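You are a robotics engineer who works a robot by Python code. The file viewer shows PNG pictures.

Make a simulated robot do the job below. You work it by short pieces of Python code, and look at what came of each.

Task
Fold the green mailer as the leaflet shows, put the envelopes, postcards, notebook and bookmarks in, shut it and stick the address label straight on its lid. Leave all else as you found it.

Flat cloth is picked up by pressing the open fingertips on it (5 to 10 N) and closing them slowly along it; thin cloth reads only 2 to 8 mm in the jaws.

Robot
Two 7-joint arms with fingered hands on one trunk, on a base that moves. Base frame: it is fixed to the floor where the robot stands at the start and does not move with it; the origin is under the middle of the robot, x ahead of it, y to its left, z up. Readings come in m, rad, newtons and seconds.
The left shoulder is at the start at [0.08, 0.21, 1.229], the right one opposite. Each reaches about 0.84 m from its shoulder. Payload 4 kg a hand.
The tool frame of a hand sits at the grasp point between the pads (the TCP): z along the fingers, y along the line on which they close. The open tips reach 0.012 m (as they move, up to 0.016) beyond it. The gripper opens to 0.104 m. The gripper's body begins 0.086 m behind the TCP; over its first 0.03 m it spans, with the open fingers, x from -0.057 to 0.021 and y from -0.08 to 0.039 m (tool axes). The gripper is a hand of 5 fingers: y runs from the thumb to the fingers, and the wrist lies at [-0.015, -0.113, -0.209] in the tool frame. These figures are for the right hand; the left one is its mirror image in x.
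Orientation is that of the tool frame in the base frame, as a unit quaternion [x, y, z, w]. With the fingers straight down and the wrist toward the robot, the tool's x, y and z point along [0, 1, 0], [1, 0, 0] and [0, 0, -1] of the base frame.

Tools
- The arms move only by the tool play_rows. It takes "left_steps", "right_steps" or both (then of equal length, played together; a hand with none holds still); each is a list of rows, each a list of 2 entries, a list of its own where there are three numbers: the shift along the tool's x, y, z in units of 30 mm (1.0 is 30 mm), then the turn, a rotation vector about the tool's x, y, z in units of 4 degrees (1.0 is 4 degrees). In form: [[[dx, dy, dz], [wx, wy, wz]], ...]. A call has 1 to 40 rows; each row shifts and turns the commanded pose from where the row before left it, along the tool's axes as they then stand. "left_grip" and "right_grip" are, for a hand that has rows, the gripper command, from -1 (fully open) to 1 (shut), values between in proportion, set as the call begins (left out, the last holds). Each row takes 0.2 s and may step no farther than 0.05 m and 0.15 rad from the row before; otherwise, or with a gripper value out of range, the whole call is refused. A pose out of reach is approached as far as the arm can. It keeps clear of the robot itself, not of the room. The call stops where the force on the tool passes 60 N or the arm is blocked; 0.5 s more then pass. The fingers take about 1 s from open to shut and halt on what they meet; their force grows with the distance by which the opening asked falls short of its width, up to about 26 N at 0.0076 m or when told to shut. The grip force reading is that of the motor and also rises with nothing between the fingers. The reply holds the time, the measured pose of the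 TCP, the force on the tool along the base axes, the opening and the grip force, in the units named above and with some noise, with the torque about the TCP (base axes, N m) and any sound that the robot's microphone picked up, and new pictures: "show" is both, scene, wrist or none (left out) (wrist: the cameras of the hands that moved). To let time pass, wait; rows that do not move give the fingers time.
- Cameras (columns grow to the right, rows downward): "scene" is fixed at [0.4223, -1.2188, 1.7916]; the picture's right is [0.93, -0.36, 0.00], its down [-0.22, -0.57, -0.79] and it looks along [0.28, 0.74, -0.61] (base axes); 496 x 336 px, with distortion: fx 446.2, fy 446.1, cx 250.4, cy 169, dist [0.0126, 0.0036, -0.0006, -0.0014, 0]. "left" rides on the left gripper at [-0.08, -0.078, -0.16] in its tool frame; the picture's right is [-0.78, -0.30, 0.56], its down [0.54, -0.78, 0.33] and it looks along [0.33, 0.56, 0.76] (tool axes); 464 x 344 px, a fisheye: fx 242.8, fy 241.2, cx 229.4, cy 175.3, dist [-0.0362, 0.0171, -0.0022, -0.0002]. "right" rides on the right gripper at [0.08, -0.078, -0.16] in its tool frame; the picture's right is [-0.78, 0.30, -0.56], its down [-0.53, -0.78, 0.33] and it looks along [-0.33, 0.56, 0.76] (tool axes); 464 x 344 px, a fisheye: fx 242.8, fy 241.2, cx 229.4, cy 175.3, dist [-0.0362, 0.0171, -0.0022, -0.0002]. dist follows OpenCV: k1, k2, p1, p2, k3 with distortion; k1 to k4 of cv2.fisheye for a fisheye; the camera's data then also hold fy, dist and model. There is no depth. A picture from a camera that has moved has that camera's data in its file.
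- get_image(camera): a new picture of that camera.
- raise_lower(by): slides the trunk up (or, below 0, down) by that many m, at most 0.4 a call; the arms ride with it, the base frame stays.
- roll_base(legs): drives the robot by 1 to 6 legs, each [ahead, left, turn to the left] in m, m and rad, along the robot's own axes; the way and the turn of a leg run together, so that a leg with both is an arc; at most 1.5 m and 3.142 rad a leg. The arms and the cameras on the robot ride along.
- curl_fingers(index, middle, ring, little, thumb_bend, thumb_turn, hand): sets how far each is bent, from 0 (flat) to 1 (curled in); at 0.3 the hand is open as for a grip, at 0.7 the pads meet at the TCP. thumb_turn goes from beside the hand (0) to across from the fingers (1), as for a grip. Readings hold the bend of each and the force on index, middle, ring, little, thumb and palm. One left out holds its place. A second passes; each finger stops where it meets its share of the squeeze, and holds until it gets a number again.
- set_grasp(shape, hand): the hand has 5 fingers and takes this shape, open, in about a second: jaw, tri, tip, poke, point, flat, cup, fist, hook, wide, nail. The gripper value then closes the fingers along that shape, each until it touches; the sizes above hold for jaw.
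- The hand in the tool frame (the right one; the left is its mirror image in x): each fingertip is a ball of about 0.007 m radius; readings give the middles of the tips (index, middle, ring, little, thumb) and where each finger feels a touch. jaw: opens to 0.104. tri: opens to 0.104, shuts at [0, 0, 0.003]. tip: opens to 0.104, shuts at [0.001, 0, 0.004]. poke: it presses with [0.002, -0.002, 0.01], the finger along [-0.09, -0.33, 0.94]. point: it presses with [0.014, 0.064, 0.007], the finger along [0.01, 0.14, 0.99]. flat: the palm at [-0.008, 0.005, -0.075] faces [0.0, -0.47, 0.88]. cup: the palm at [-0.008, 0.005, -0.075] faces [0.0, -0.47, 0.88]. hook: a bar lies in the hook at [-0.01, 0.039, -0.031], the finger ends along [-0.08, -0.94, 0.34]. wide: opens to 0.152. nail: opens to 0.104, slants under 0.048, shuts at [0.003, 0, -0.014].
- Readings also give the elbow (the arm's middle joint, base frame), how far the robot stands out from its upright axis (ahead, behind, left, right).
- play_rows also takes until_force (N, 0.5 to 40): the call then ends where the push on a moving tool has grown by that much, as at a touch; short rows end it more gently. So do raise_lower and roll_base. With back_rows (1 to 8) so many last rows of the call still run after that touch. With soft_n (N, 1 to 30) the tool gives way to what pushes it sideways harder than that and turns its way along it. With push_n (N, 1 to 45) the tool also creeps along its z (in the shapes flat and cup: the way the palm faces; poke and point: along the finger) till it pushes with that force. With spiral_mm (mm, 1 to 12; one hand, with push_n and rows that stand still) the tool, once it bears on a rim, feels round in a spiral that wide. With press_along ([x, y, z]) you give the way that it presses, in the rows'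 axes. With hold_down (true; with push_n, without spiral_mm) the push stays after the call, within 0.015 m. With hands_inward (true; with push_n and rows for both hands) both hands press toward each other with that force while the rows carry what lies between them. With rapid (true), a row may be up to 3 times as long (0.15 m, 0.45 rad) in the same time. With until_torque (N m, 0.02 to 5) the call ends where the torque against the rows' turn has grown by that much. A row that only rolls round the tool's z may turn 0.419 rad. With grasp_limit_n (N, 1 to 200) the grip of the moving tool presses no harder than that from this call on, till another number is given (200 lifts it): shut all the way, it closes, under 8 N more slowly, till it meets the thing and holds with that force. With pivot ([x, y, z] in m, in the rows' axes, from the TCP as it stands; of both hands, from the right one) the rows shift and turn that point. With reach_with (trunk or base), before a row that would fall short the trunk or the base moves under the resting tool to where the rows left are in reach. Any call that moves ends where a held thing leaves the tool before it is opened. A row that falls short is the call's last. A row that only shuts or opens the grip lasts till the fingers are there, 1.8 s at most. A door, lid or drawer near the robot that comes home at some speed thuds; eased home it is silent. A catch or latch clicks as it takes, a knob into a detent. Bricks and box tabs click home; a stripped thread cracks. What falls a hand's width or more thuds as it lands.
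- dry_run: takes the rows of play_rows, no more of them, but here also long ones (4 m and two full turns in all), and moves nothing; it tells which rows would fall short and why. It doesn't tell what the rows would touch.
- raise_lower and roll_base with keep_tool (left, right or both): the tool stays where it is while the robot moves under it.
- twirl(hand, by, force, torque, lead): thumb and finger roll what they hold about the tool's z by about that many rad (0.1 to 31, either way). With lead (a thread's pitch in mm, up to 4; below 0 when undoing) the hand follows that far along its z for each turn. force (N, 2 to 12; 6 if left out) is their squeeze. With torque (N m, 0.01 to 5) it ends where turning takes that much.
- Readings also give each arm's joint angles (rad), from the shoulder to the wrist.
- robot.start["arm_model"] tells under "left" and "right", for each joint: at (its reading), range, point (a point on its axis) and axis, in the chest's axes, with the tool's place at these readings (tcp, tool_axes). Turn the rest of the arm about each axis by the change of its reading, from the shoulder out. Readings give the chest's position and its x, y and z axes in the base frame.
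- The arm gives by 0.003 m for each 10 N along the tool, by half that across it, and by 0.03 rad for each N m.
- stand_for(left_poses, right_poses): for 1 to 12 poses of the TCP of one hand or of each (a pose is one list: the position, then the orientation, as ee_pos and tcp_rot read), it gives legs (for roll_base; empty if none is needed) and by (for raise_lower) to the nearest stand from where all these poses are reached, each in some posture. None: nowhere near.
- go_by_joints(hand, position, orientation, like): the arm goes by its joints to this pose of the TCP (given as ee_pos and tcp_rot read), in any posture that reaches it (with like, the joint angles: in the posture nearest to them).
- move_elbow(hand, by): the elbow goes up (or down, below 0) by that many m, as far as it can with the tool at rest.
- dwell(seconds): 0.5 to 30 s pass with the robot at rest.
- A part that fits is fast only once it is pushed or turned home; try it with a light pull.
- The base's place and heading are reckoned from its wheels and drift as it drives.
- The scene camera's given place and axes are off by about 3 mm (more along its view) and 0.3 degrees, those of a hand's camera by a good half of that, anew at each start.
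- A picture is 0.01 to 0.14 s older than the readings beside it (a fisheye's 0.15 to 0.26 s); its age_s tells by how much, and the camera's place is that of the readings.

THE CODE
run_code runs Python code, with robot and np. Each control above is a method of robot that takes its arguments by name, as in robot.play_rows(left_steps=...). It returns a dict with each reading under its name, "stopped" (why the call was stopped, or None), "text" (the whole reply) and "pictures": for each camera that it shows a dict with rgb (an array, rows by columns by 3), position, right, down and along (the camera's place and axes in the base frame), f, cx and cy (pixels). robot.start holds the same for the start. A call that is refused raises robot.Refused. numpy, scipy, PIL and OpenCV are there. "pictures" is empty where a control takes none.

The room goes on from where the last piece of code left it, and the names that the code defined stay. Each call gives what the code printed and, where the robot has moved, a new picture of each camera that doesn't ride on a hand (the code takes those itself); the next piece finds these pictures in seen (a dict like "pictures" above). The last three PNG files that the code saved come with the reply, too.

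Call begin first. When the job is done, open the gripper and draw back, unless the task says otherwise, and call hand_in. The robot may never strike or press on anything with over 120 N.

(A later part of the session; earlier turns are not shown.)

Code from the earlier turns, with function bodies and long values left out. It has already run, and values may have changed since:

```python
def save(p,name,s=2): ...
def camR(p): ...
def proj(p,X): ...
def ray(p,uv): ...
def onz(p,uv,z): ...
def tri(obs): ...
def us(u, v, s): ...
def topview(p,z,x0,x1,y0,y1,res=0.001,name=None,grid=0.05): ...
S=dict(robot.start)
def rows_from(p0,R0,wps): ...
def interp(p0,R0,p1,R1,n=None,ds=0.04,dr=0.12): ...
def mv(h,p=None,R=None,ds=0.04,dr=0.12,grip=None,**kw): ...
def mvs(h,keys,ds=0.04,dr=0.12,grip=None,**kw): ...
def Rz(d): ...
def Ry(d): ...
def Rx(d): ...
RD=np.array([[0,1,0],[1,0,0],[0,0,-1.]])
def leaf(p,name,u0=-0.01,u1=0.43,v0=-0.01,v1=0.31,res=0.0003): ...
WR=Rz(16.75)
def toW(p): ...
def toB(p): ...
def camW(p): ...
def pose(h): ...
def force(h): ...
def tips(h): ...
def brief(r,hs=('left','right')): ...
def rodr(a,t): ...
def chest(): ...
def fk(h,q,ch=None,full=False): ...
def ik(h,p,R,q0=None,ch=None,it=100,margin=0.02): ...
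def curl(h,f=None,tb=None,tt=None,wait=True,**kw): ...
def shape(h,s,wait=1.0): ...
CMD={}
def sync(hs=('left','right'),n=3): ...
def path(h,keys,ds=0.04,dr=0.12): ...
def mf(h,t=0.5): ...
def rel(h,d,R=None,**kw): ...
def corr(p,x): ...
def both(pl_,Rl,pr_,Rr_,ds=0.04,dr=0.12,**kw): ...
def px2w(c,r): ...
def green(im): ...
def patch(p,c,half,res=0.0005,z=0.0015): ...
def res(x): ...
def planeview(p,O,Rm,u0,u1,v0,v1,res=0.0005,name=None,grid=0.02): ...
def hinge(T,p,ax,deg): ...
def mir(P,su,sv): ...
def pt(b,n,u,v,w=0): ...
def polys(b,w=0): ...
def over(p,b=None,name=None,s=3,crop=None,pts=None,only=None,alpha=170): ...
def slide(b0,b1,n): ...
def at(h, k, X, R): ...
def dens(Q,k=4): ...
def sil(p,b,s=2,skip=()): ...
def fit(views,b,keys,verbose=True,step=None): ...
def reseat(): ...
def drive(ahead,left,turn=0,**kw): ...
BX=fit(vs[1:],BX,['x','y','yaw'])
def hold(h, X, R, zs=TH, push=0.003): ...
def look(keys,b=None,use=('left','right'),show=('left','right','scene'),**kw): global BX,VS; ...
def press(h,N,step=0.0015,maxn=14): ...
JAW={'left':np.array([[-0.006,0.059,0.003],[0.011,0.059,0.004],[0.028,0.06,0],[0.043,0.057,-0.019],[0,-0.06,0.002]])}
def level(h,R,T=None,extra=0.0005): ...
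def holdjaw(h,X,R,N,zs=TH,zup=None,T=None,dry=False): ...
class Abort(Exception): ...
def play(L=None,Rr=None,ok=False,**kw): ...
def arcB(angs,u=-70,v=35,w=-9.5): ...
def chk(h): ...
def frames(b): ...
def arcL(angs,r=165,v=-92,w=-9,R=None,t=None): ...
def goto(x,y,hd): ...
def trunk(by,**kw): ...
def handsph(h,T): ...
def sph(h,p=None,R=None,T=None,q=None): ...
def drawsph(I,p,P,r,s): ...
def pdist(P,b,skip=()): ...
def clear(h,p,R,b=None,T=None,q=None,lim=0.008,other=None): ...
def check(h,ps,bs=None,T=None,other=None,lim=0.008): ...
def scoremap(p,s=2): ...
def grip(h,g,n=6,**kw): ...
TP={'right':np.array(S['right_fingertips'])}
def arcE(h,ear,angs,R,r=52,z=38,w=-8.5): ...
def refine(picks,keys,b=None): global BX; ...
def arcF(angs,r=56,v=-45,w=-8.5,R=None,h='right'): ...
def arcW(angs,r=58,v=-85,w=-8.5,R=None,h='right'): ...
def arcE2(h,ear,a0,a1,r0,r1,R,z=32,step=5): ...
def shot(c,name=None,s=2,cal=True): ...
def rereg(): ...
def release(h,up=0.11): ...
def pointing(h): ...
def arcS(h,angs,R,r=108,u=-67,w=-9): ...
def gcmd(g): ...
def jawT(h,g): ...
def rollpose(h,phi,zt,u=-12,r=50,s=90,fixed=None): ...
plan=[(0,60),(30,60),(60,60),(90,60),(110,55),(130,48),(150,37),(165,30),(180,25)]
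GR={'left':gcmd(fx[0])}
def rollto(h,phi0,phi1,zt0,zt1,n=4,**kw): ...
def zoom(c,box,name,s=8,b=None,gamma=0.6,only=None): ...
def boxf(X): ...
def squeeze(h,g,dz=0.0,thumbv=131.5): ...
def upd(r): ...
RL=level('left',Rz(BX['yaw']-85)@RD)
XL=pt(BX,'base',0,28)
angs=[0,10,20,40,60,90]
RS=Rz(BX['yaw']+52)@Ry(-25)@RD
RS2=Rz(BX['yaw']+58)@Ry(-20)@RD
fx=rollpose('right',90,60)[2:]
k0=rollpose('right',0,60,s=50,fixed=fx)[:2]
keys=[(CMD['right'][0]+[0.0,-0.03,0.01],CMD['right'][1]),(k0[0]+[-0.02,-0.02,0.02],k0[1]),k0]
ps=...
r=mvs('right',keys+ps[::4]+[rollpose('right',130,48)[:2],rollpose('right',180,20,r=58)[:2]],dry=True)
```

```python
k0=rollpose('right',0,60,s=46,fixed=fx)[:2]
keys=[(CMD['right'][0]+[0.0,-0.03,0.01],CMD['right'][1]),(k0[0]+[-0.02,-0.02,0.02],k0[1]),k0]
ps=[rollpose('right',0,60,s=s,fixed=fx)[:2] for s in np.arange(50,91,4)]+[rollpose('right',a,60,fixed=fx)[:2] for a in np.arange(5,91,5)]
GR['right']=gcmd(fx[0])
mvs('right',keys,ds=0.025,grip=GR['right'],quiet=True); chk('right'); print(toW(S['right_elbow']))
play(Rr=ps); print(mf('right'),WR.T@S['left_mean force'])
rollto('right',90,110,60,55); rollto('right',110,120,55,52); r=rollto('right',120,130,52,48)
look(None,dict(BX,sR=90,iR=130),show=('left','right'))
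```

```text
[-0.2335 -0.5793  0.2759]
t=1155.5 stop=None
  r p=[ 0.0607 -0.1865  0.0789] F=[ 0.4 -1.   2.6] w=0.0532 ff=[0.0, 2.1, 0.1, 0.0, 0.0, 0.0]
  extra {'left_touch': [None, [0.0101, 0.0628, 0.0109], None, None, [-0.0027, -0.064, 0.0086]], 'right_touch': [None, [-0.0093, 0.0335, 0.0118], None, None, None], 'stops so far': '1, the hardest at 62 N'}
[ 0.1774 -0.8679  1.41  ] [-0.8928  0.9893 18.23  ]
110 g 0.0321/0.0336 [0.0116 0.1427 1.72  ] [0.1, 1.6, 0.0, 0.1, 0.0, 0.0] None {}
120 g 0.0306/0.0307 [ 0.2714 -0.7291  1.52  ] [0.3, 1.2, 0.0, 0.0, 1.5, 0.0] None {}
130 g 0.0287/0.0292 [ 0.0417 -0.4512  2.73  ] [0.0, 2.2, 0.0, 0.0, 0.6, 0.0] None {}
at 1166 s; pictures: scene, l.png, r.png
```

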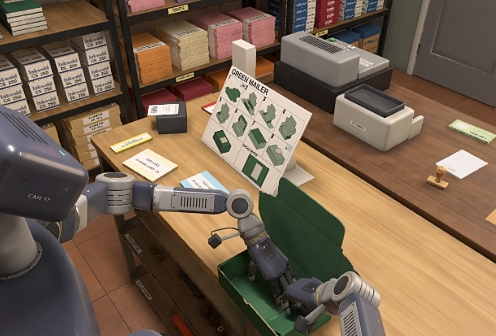

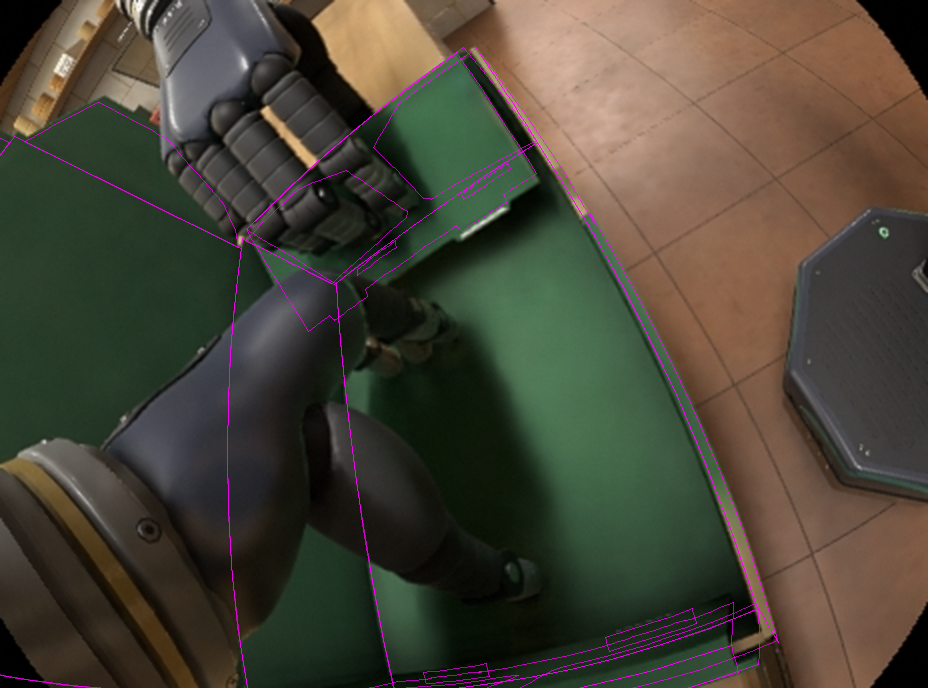

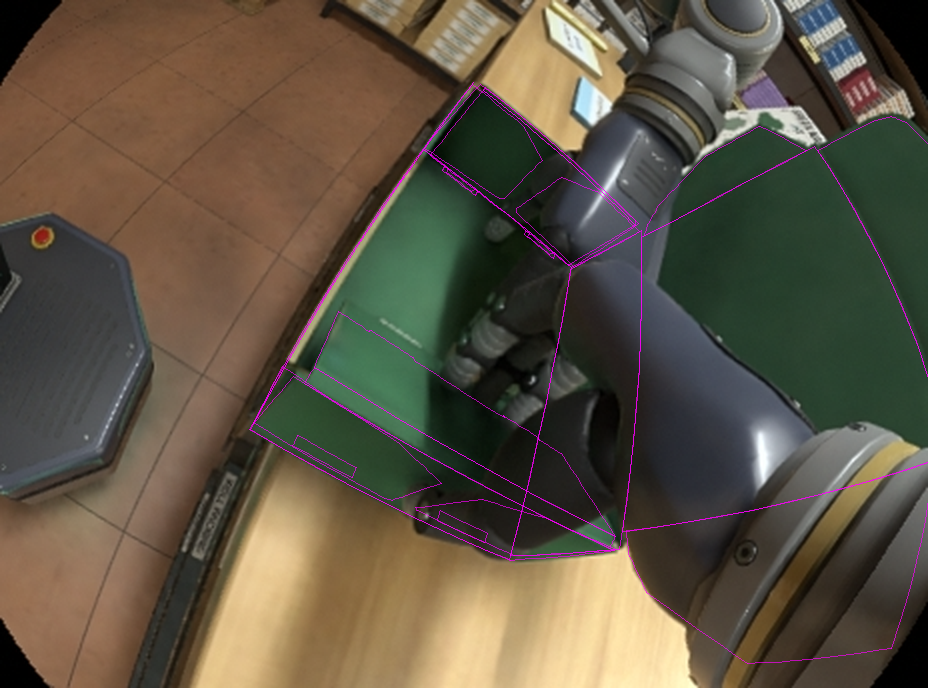

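```python
rollto('right',130,140,48,38,r=53); rollto('right',140,147,38,28,r=57); rollto('right',147,153,28,19,r=61)
for g in (0.021,0.018,0.0155,0.013): squeeze('right',g,0.0)
for g in (0.011,0.009,0.007): squeeze('right',g,0.0,thumbv=129.5 if g>0.01 else 127.5+ (g-0.007)*500)
look(None,dict(BX,iR=180),show=()); zoom('left',(200,20,560,320),'b.png',6,BX,only=['iR','slot1','slot3','pR'])
```

```text
140 g 0.0272/0.0295 [0.305 0.493 1.55 ] [0.8, 0.7, 0.1, 0.1, 0.0, 0.1] None {}
147 g 0.0261/0.0265 [-0.0554  0.1629  2.91  ] [0.4, 0.0, 1.6, 0.0, 0.9, 0.0] None {}
153 g 0.0247/0.0265 [-0.0324  0.2395  1.97  ] [0.2, 0.1, 1.5, 0.0, 0.5, 0.0] None {}
g 0.0210/0.0211 [ 0.037  -1.4732  0.79  ] [1.3, 0.0, 0.0, 0.0, 2.7, 0.1] None {} [[0.5, -86.8, 26.4], [-11.2, -128.8, 22.6]]
g 0.0180/0.0190 [ 1.9659 -0.5812  0.49  ] [2.0, 0.5, 0.5, 0.0, 3.6, 0.0] None {} [[-0.7, -92.0, 26.2], [-12.1, -129.9, 23.5]]
g 0.0155/0.0174 [1.5287 3.3099 0.32  ] [7.2, 3.6, 2.1, 1.0, 10.5, 0.0] None {} [[-0.2, -95.0, 26.7], [-10.7, -129.6, 23.0]]
g 0.0130/0.0154 [ 0.702   3.1305 -0.15  ] [9.1, 4.0, 2.2, 1.9, 13.5, 0.1] None {} [[-1.9, -99.0, 26.6], [-12.1, -129.7, 23.7]]
g 0.0110/0.0129 [-1.2559  0.8584 -0.18  ] [9.5, 3.9, 1.7, 2.2, 16.3, 0.0] None {} [[-0.5, -102.0, 26.1], [-11.7, -127.9, 24.8]]
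g 0.0090/0.0098 [-1.5    -3.3185 -0.37  ] [6.1, 1.6, 1.2, 2.5, 14.2, 0.1] None {} [[-1.1, -107.9, 24.3], [-12.3, -127.6, 23.6]]
g 0.0070/0.0092 [ 1.8127 -1.6108  0.04  ] [12.7, 3.9, 3.3, 2.7, 24.8, 0.0] None {} [[-0.8, -108.2, 24.6], [-12.8, -126.6, 24.1]]
at 1197 s; pictures: scene, b.png
```

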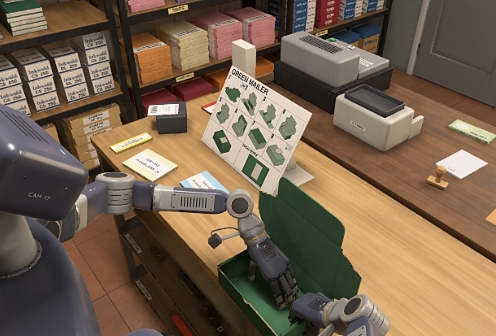

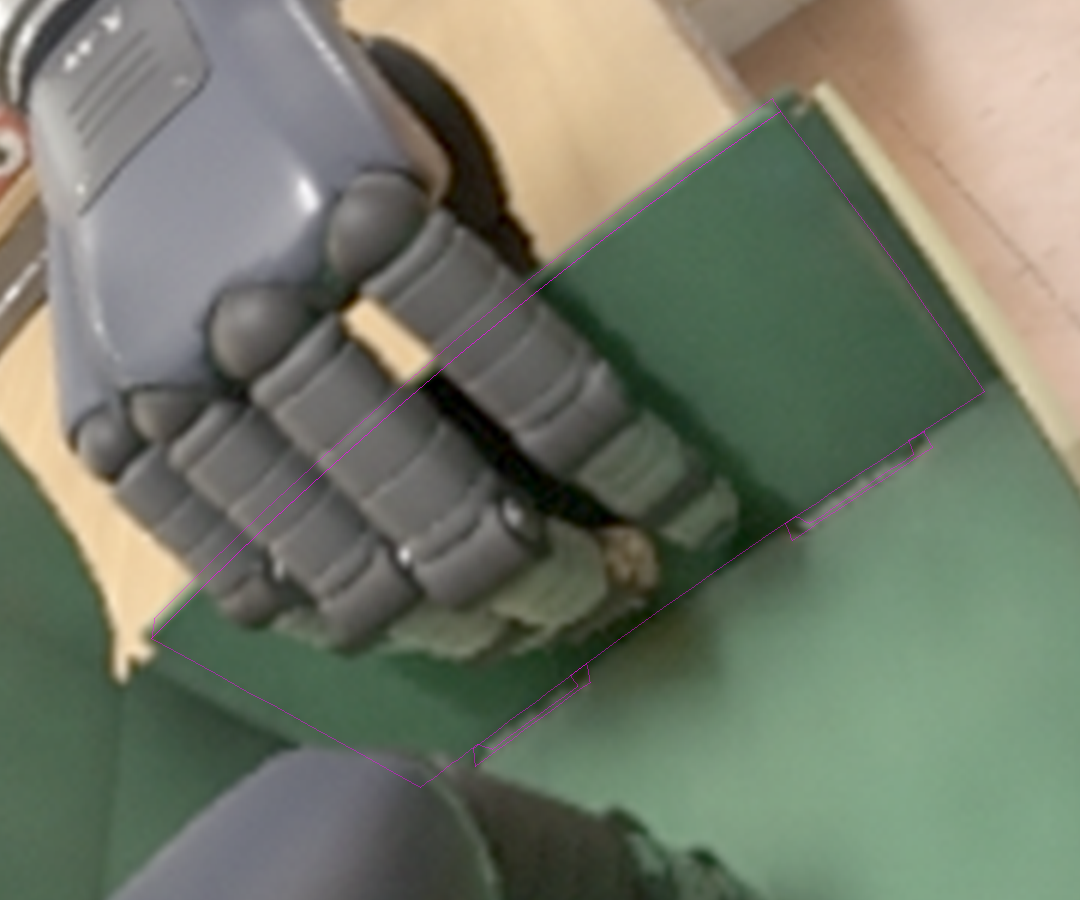

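```python
r=grip('right',gcmd(0.028),ok=True)
rel('right',[0,0,0.085],ds=0.01,ok=True); chk('right')
look(None,dict(BX,iR=180,sR=90),show=('left','right')); zoom('left',(200,20,560,320),'b.png',6)
```

```text
SOUND 1201.8 heard: click, click
t=1204.4 stop=None
  r p=[ 0.0601 -0.2046  0.1113] F=[ 0.3 -0.8 -0.2] w=0.0417 ff=[0.0, 0.0, 0.0, 0.0, 0.0, 0.0]
  extra {'left_touch': [None, [0.0096, 0.0622, 0.0107], None, None, [-0.0049, -0.0636, 0.0088]], 'stops so far': '1, the hardest at 62 N'}
at 1207 s; pictures: scene, l.png, r.png, b.png
```

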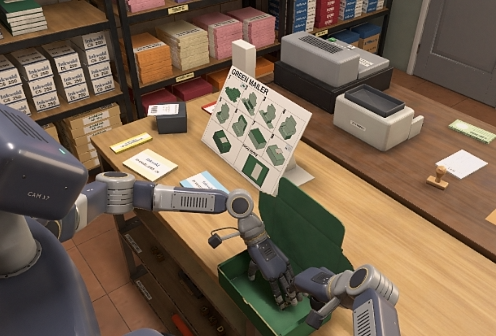

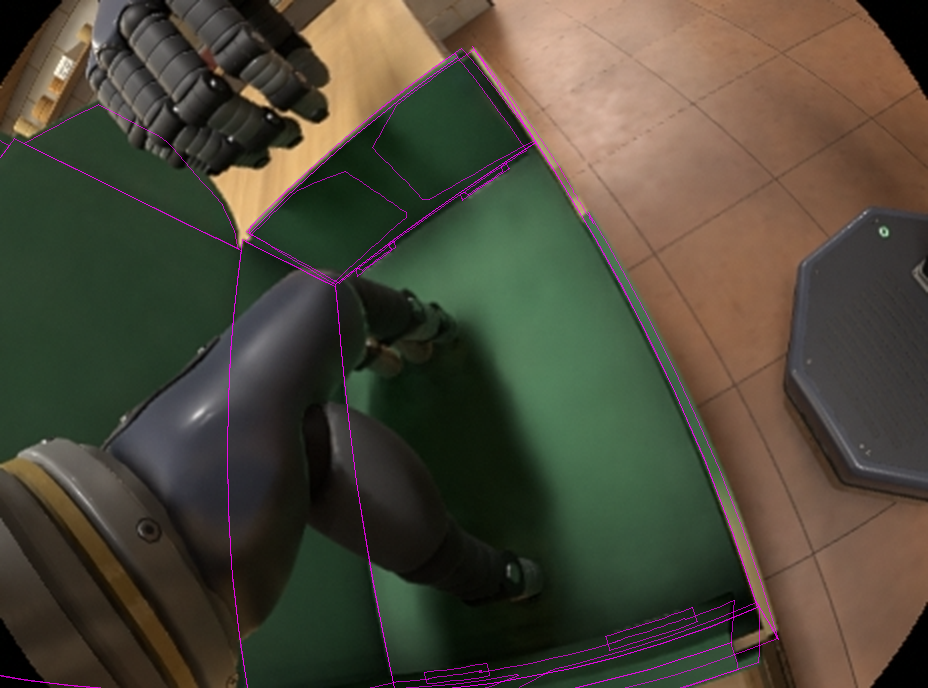

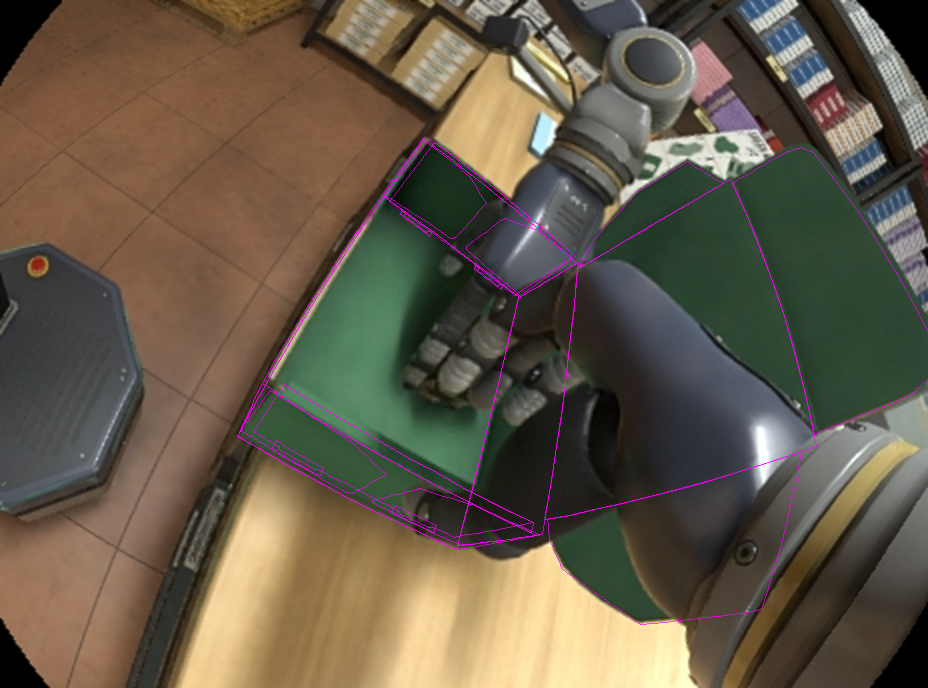

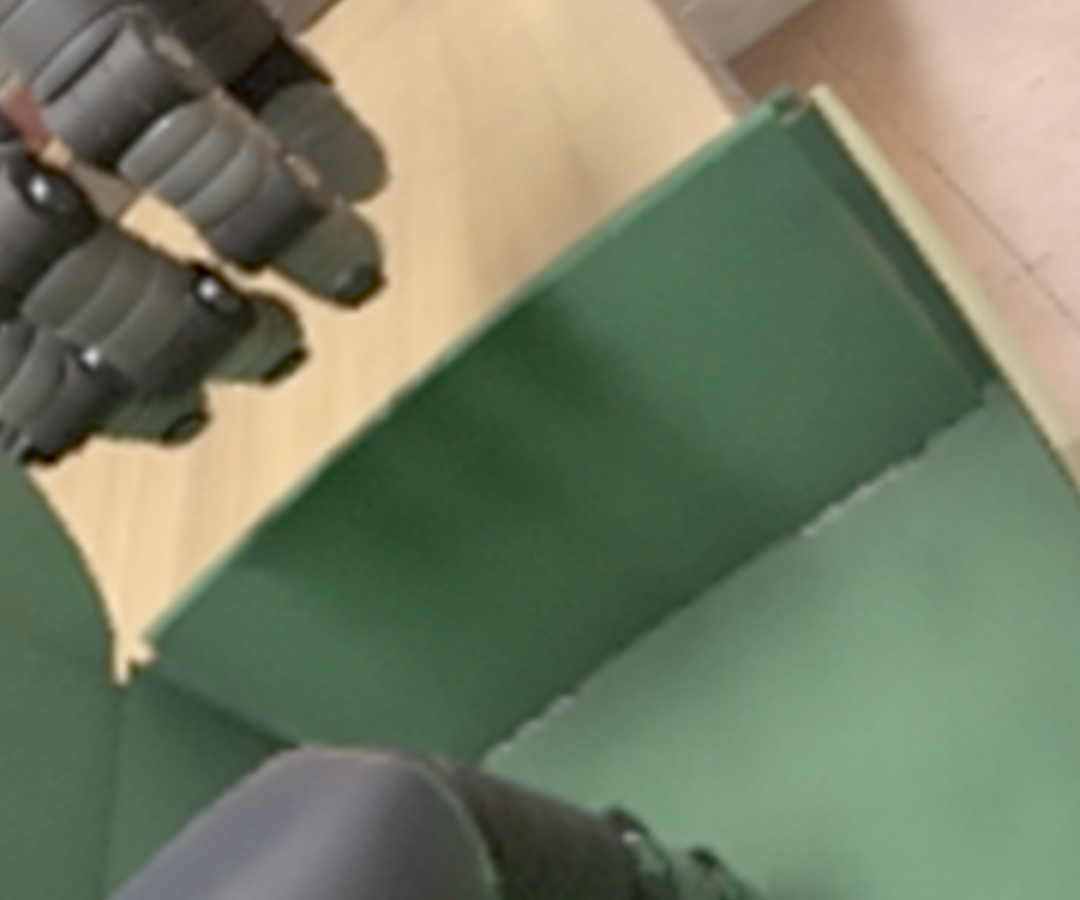

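```python
release('left',0.13)
both([0.0,0.12,0.2],Rz(-20)@RD,[0.0,-0.28,0.2],Rz(30)@RD,left_grip=1,right_grip=1,quiet=True)
upd(robot.dwell(seconds=1))
look(['x','y','yaw','B','F'],use=('left','right'),show=('left','right'))
BOX0=dict(BX)
```

```text
resync left [0.0009 0.0023 0.001 ]
{'x': 0.0782, 'y': -0.0869, 'yaw': -3.0, 'B': 86.3, 'F': 89.7}
at 1221 s; pictures: scene, l.png, r.png
```

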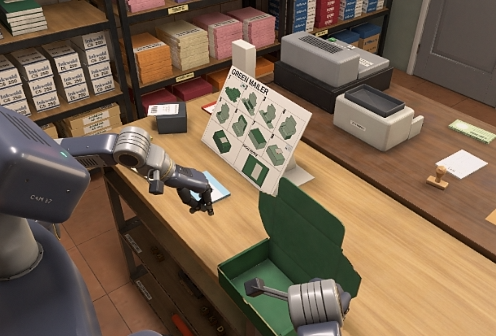

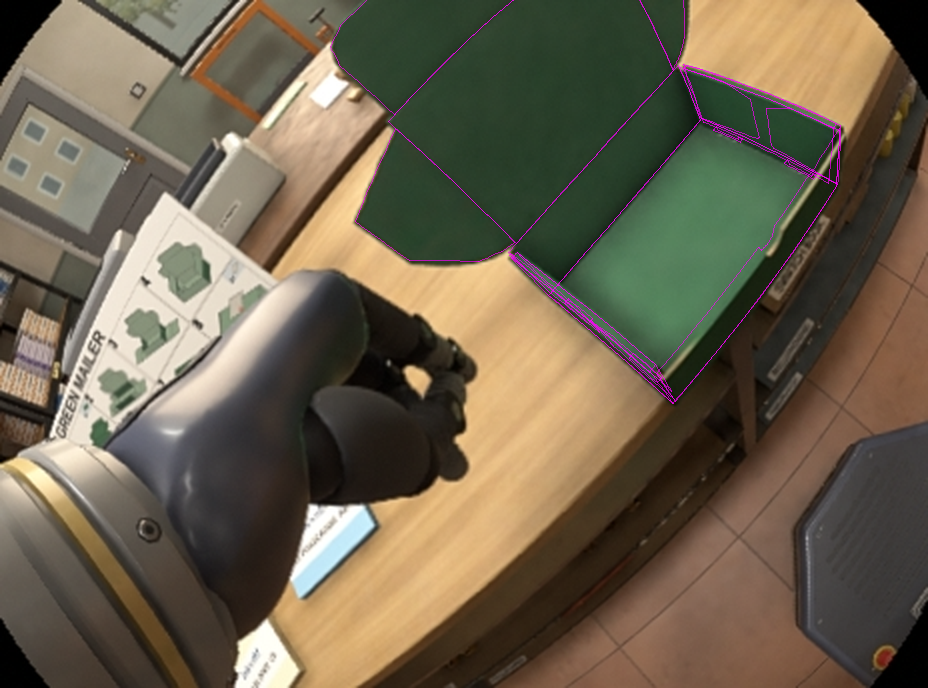

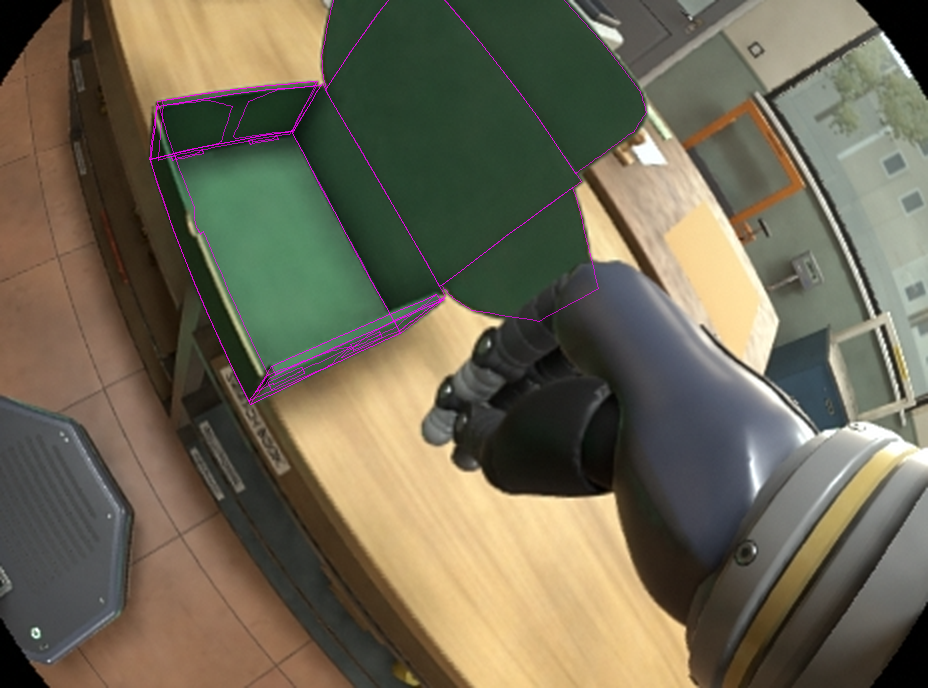

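```python
BX.update(F=86.5,B=86)
RL=Rz(-30)@Ry(-25)@RD; RR=Rz(30)@Ry(-25)@RD
Tc={h:jawT(h,0.007) for h in ('left','right')}
def lead(h,R):
    P,r,n=sph(h,np.zeros(3),R,Tc[h]); m=P[:,2]<0.05; return (P[m,0]+r[m]).max()
print(lead('left',RL))
xl=pt(BX,'base',-79,100)[0]-lead('left',RL); xr=pt(BX,'base',-79,-100)[0]-lead('right',RR)
yl=BX['y']+0.09; yr=BX['y']-0.09
print(clear('left',np.array([xl-0.003,yl,0.02]),RL,T=Tc['left'],lim=0.01)); print(clear('right',np.array([xr-0.003,yr,0.02]),RR,T=Tc['right'],lim=0.01))
both([xl-0.03,yl,0.12],RL,[xr-0.03,yr,0.12],RR,dry=True)
```

```text
0.04271480024388474
F:f2=-1 F:f3=2 eFL:f3=2 F:f1=3 sL:f3=6 iL:f3=10
F:f2=-1 eFR:f3=2 F:f3=2 F:f1=4 sR:f3=4 eFR:f2=5 sR:f2=9
right hand would fall short: row 3, 4 (row 3: the arm would meet the robot's body; short by 0.012 m and 0.035 rad; the last pose is in reach with the trunk moved by 0.05 m; with reach_with the robot looks for a place from which the rows are in reach)
left fingertips at the last pose, as now bent (base frame): [[0.594, -0.592, 0.989], [0.556, -0.567, 0.978], [0.587, -0.556, 0.99], [0.587, -0.541, 1.002], [0.573, -0.586, 0.998]]
right fingertips at the last pose, as now bent (base frame): [[0.597, -0.746, 0.98], [0.606, -0.76, 0.979], [0.623, -0.767, 0.981], [0.631, -0.779, 0.994], [0.607, -0.745, 0.988]]
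at 1224 s; pictures: scene
```

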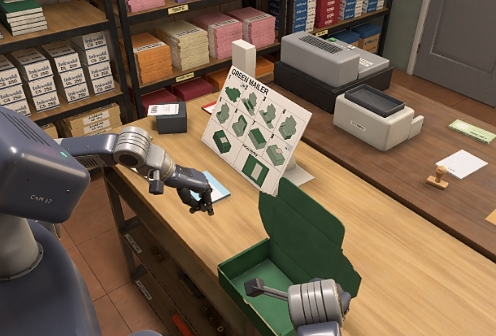

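```python
import inspect
print(BX)
p=shot('scene','s.png')
```

```text
{'x': np.float64(0.07824952007610778), 'y': np.float64(-0.08694430836776658), 'yaw': np.float64(-2.982324014803347), 'F': 86.5, 'B': 86, 'lid': 0, 'tuck': 0, 'dL': 0, 'dR': 0, 'eFL': 90, 'eFR': 87.65482635126057, 'eBL': 90.5, 'eBR': 88.92107130817058, 'sL': 90, 'sR': 90, 'iL': 180, 'iR': 180, 'tilt': 0}
at 1226 s; pictures: s.png
```

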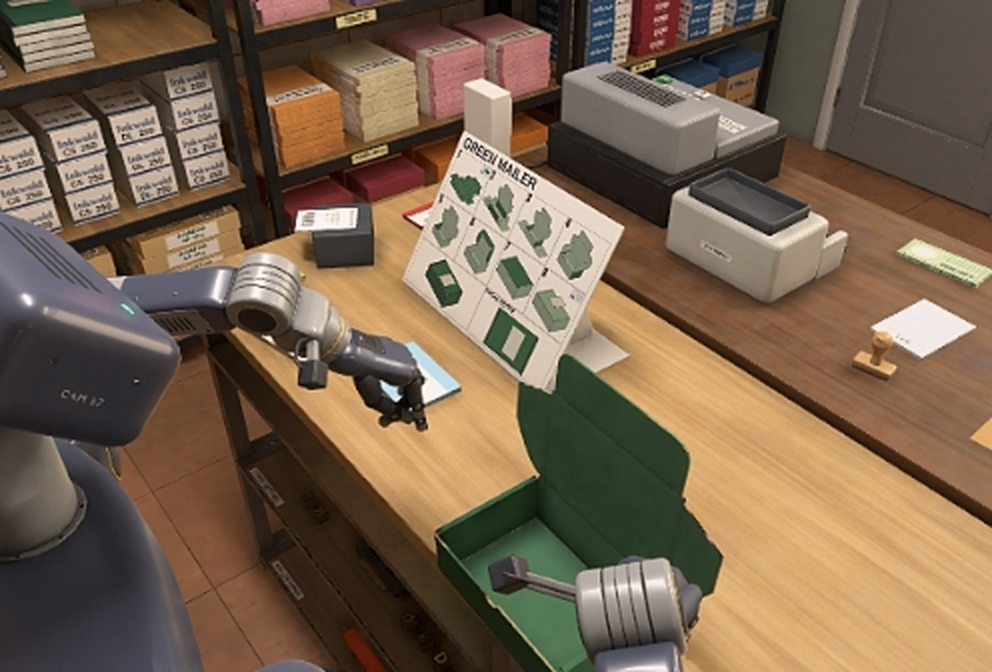

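```python
import os,glob
print(os.getcwd(), sorted(glob.glob('*.png')))
print(JAW, TP)
look([])
```

```text
/workdir/runs/start0 ['a.png', 'b.png', 'c.png', 'd.png', 'l.png', 'leaf1.png', 'leaf2.png', 'left.png', 'm.png', 'r.png', 'right.png', 's.png', 'scene.png', 'top.png', 'topl.png', 'topr.png']
{'left': array([[-0.006,  0.059,  0.003],
       [ 0.011,  0.059,  0.004],
       [ 0.028,  0.06 ,  0.   ],
       [ 0.043,  0.057, -0.019],
       [ 0.   , -0.06 ,  0.002]]), 'right': array([[ 0.006,  0.059,  0.003],
       [-0.011,  0.059,  0.004],
       [-0.028,  0.06 ,  0.   ],
       [-0.043,  0.057, -0.019],
       [-0.   , -0.06 ,  0.002]])} {'right': array([[ 0.0115,  0.096 , -0.024 ],
       [-0.0091, -0.0068, -0.0571],
       [-0.0237, -0.0102, -0.0629],
       [-0.0369, -0.0089, -0.0675],
       [ 0.0177,  0.0312, -0.0276]]), 'left': array([[-0.0115,  0.096 , -0.024 ],
       [ 0.0091, -0.0068, -0.0571],
       [ 0.0237, -0.0102, -0.0629],
       [ 0.0369, -0.0089, -0.0675],
       [-0.0177,  0.0312, -0.0276]])}
at 1229 s; pictures: l.png, r.png, s.png
```

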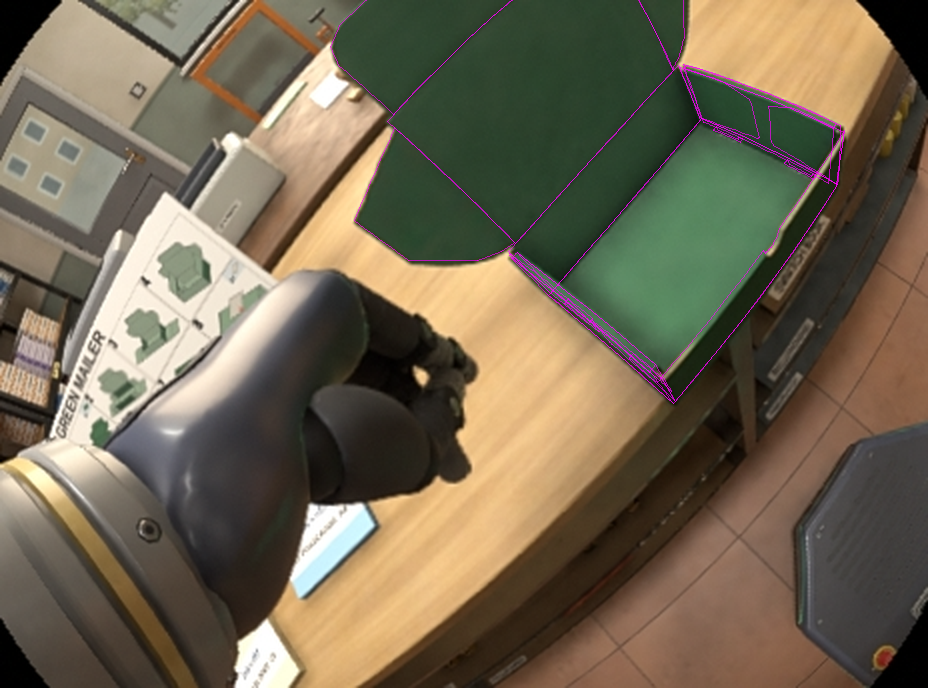

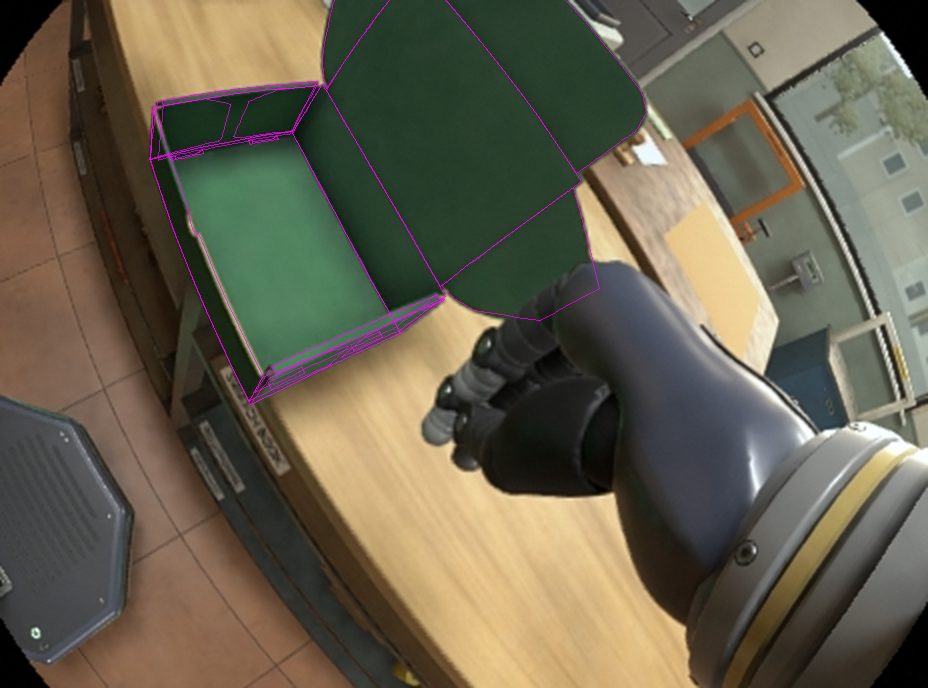

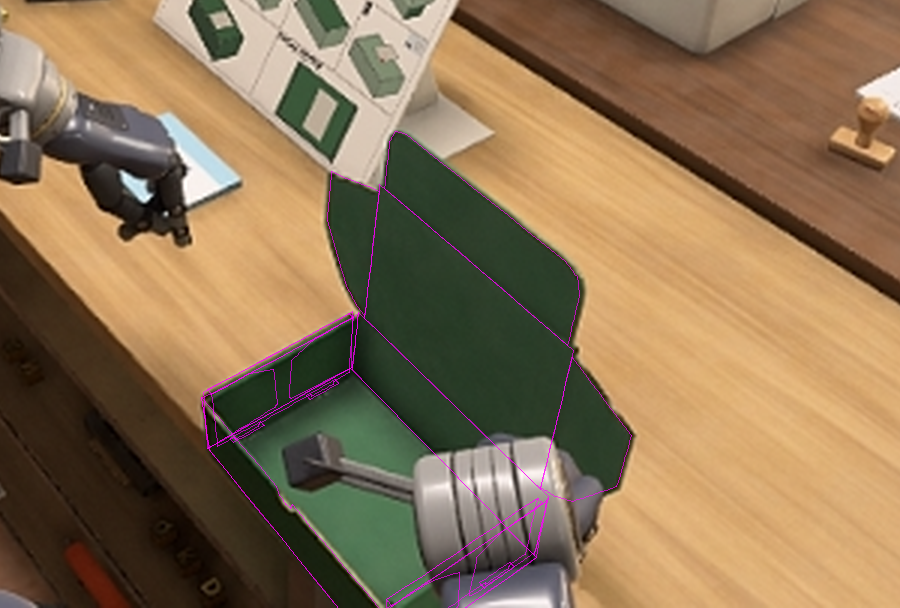

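View /workdir/runs/start0/leaf1.png

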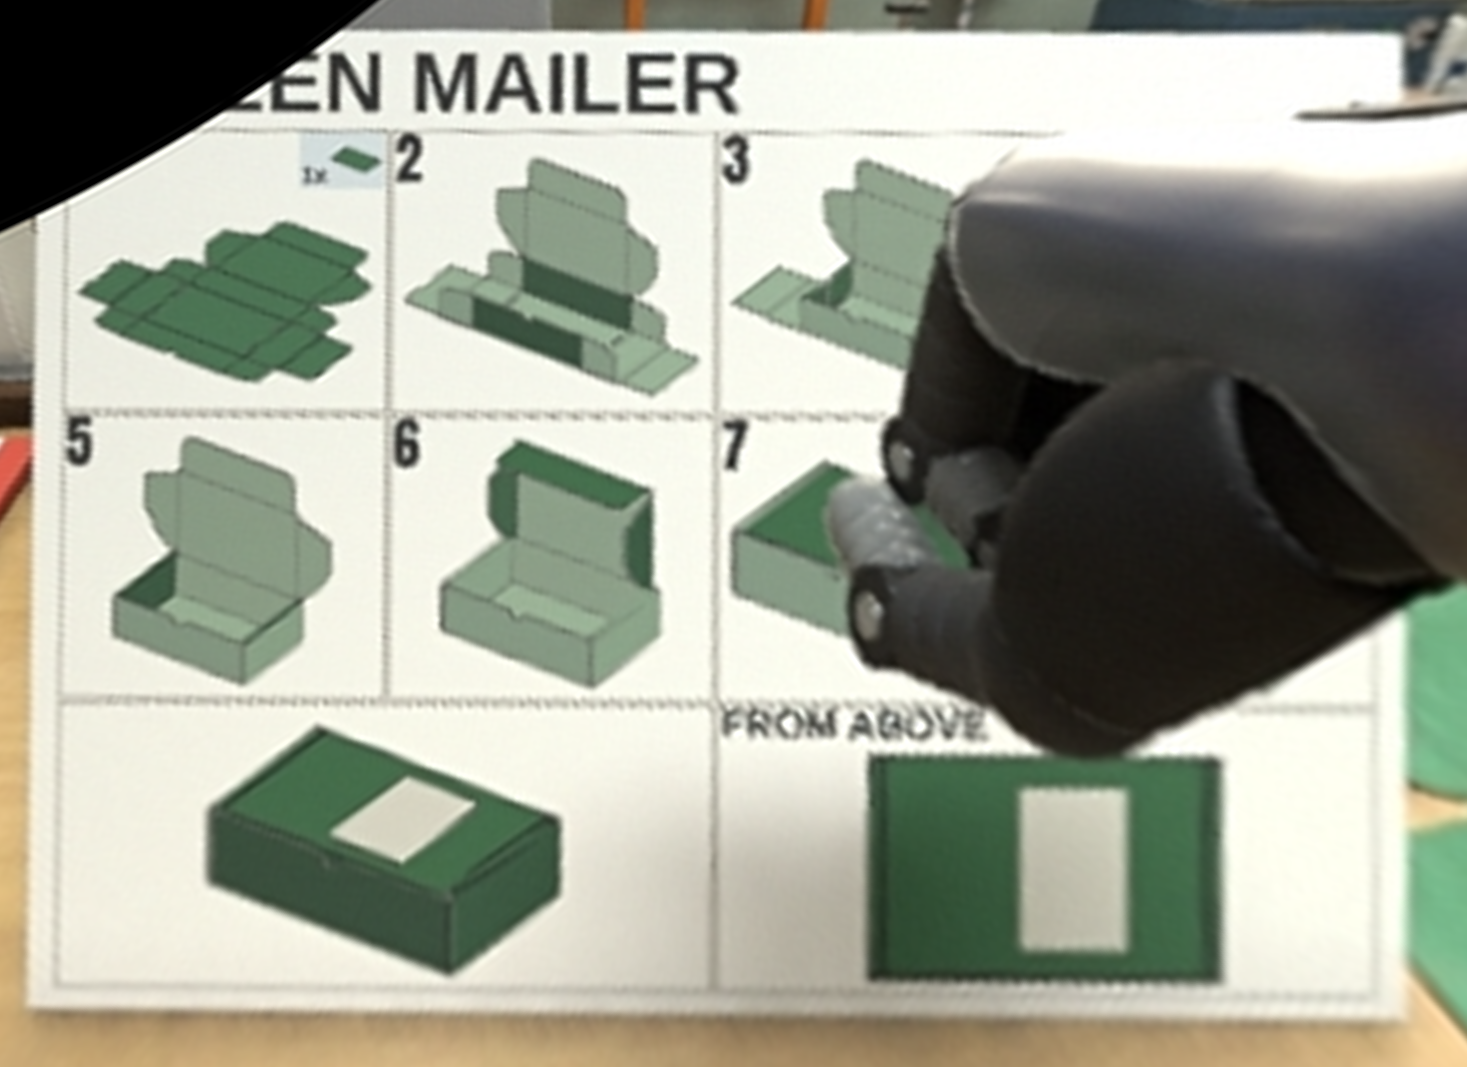

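View /workdir/runs/start0/leaf2.png

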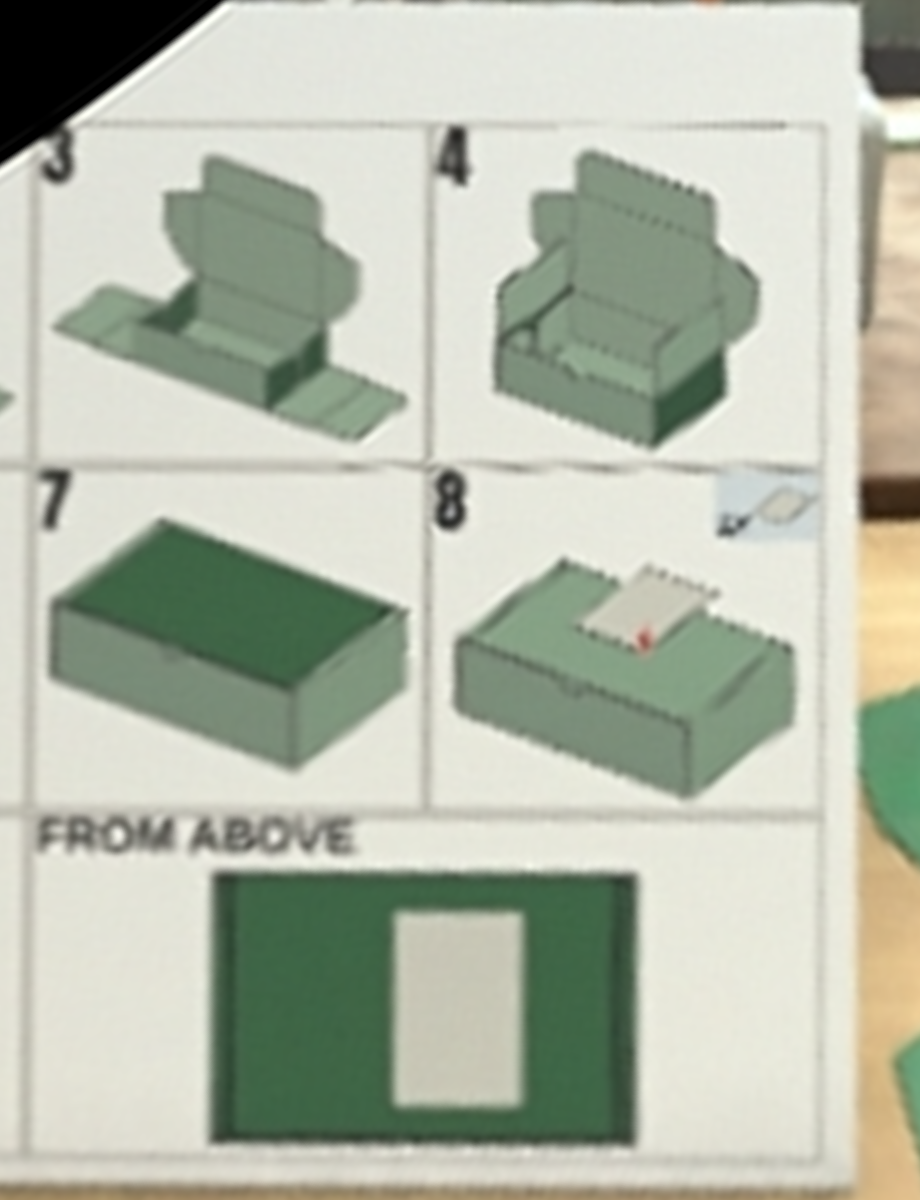

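```python
print(toW(S['left_elbow']),toW(S['right_elbow']))
drive(-0.07,0.05)
look(['x','y','yaw'])
rereg()
print(BX)
```

```text
[-0.2871  0.4018  0.343 ] [-0.2415 -0.5964  0.3349]
t=1232.5 stop=None
  l p=[-0.0739  0.1631  0.1987] F=[0.  0.7 0.2] w=0.0211 ff=[0.0, 0.0, 0.0, 0.1, 0.0, 0.1]
  r p=[-0.0738 -0.2329  0.2014] F=[ 0.2 -0.4 -0.4] w=0.0000 ff=[0.1, 0.0, 0.0, 0.0, 0.0, 0.1]
  extra {'stops so far': '1, the hardest at 62 N'}
[-0.4924 -0.0598  0.3694] 3.5116455350462363
{'x': 0.0796, 'y': -0.0876, 'yaw': -2.7}
{'x': 0.0781, 'y': -0.0874, 'yaw': -3.1}
{'x': np.float64(0.07955307484882071), 'y': np.float64(-0.08755397868886478), 'yaw': np.float64(-2.7115234443633542), 'F': 86.5, 'B': 86, 'lid': 0, 'tuck': 0, 'dL': 0, 'dR': 0, 'eFL': 90, 'eFR': 87.65482635126057, 'eBL': 90.5, 'eBR': 88.92107130817058, 'sL': 90, 'sR': 90, 'iL': 180, 'iR': 180, 'tilt': 0}
at 1238 s; pictures: scene, l.png, r.png, s.png
```

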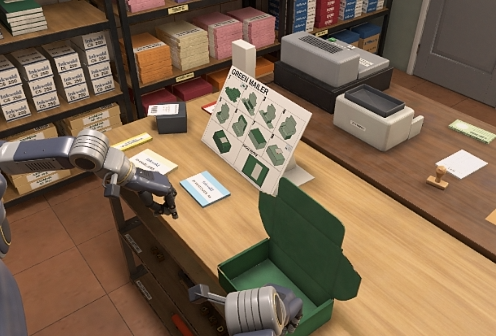

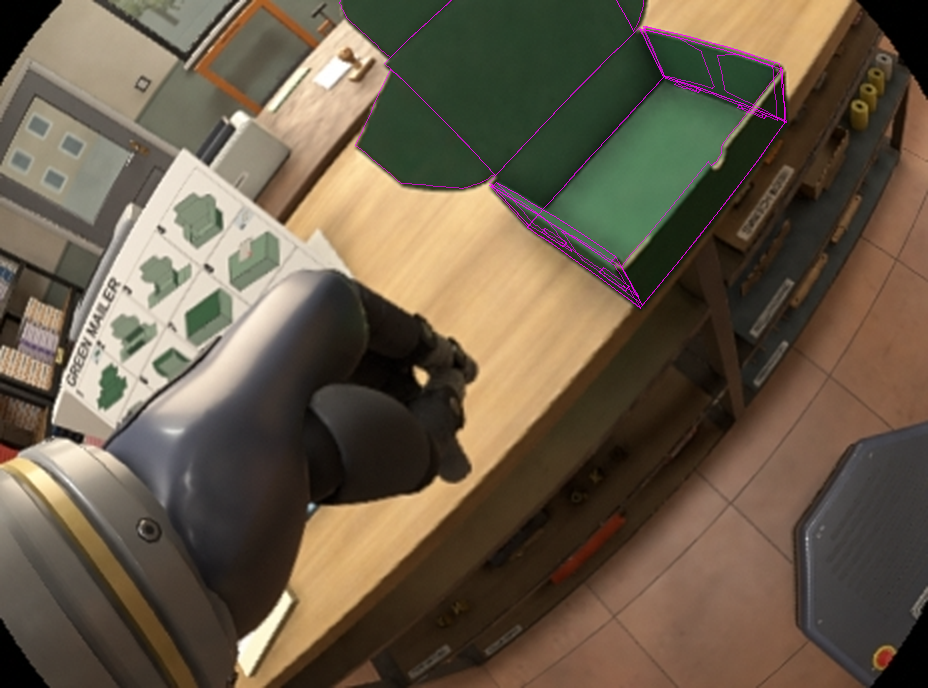

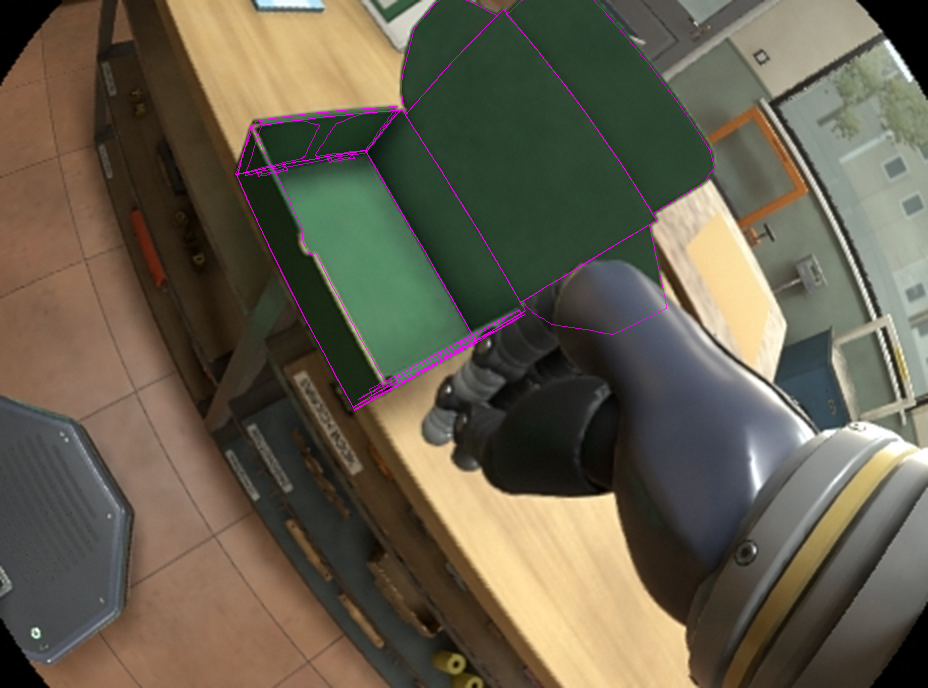

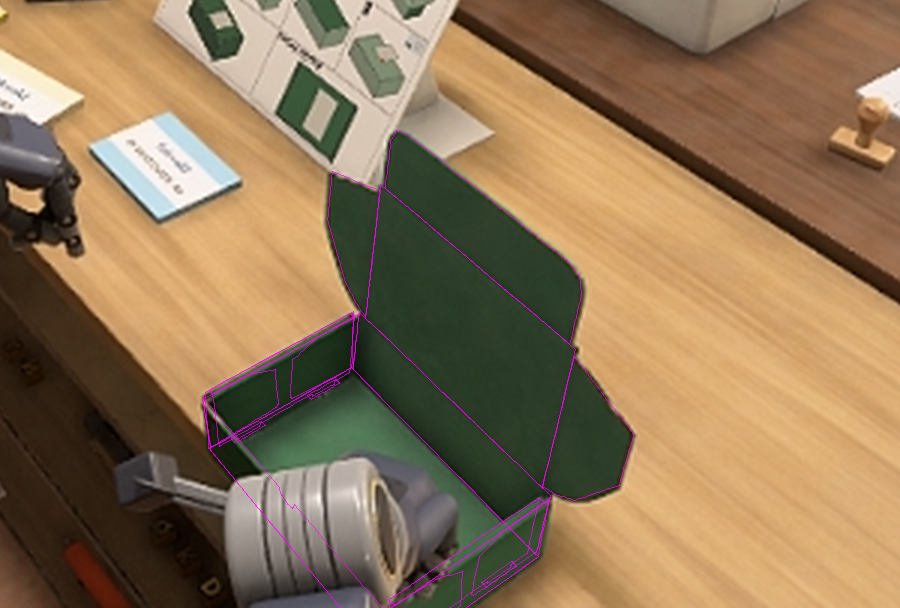

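```python
def boxp(u,v,z,b=None):
    b=b or BX
    return Rz(b['yaw'])@np.array([u,v,z])/1000+[b['x'],b['y'],0]
print(boxf(pt(BX,'sL',0,190,0)) if 'sL' in frames(BX) else frames(BX).keys())
for n,Q in polys(BX).items(): print(n,np.round(boxf(Q).min(0),1),np.round(boxf(Q).max(0),1))
R=Rz(-90+BX['yaw'])@RD
keys=[(boxp(-15,119,170),R),(boxp(-15,119,52),R),(boxp(25,190,52),R)]
mvs('left',keys,dry=True)
check('left',keys[:2],T=jawT('left',0.022))
```

```text
[ -0.   122.5   68.85]
base [ -77.5 -122.5    1.4] [ 77.5 122.5   1.4]
F [ -81.9 -120.     1.4] [-77.5 120.   73.7]
B [  77.5 -120.     1.4] [ 82.6 120.   73.7]
lid [  82.6 -111.    73.7] [ 93.1 111.  224.3]
tuck [  93.1 -105.   224.3] [ 97.7 105.  290.1]
eFL [-81.8 120.    4.8] [ -6.  120.   71.7]
eBL [  6.1 119.4   4.8] [ 82.4 120.   71.7]
dL [ 82.7 111.   75.7] [ 92.6 174.  217.3]
sL [-78.  122.5   1.4] [ 78.  122.5  74.9]
pL [-74.  116.5  74.8] [ 74.  122.5  74.8]
iL [-74.  116.5   1.4] [ 74.  116.5  74.9]
eFR [ -81.8 -122.9    4.8] [  -6.1 -120.    71.7]
eBR [   6.1 -121.4    4.8] [  82.4 -120.    71.7]
dR [  82.7 -174.    75.7] [  92.6 -111.   217.3]
sR [ -78.  -122.5    1.4] [  78.  -122.5   74.9]
pR [ -74.  -122.5   74.8] [  74.  -116.5   74.8]
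iR [ -74.  -116.5    1.4] [  74.  -116.5   74.9]
slot0 [ 25.  113.5   2.7] [ 57.  119.    2.7]
slot1 [  25.  -119.     2.7] [  57.  -113.5    2.7]
slot2 [-57.  113.5   2.7] [-25.  119.    2.7]
slot3 [ -57.  -119.     2.7] [ -25.  -113.5    2.7]
every row is in reach
left fingertips at the last pose, as now bent (base frame): [[0.708, -0.469, 0.906], [0.713, -0.423, 0.915], [0.738, -0.448, 0.914], [0.753, -0.446, 0.926], [0.707, -0.454, 0.924]]
0  
1
at 1240 s; pictures: scene
```

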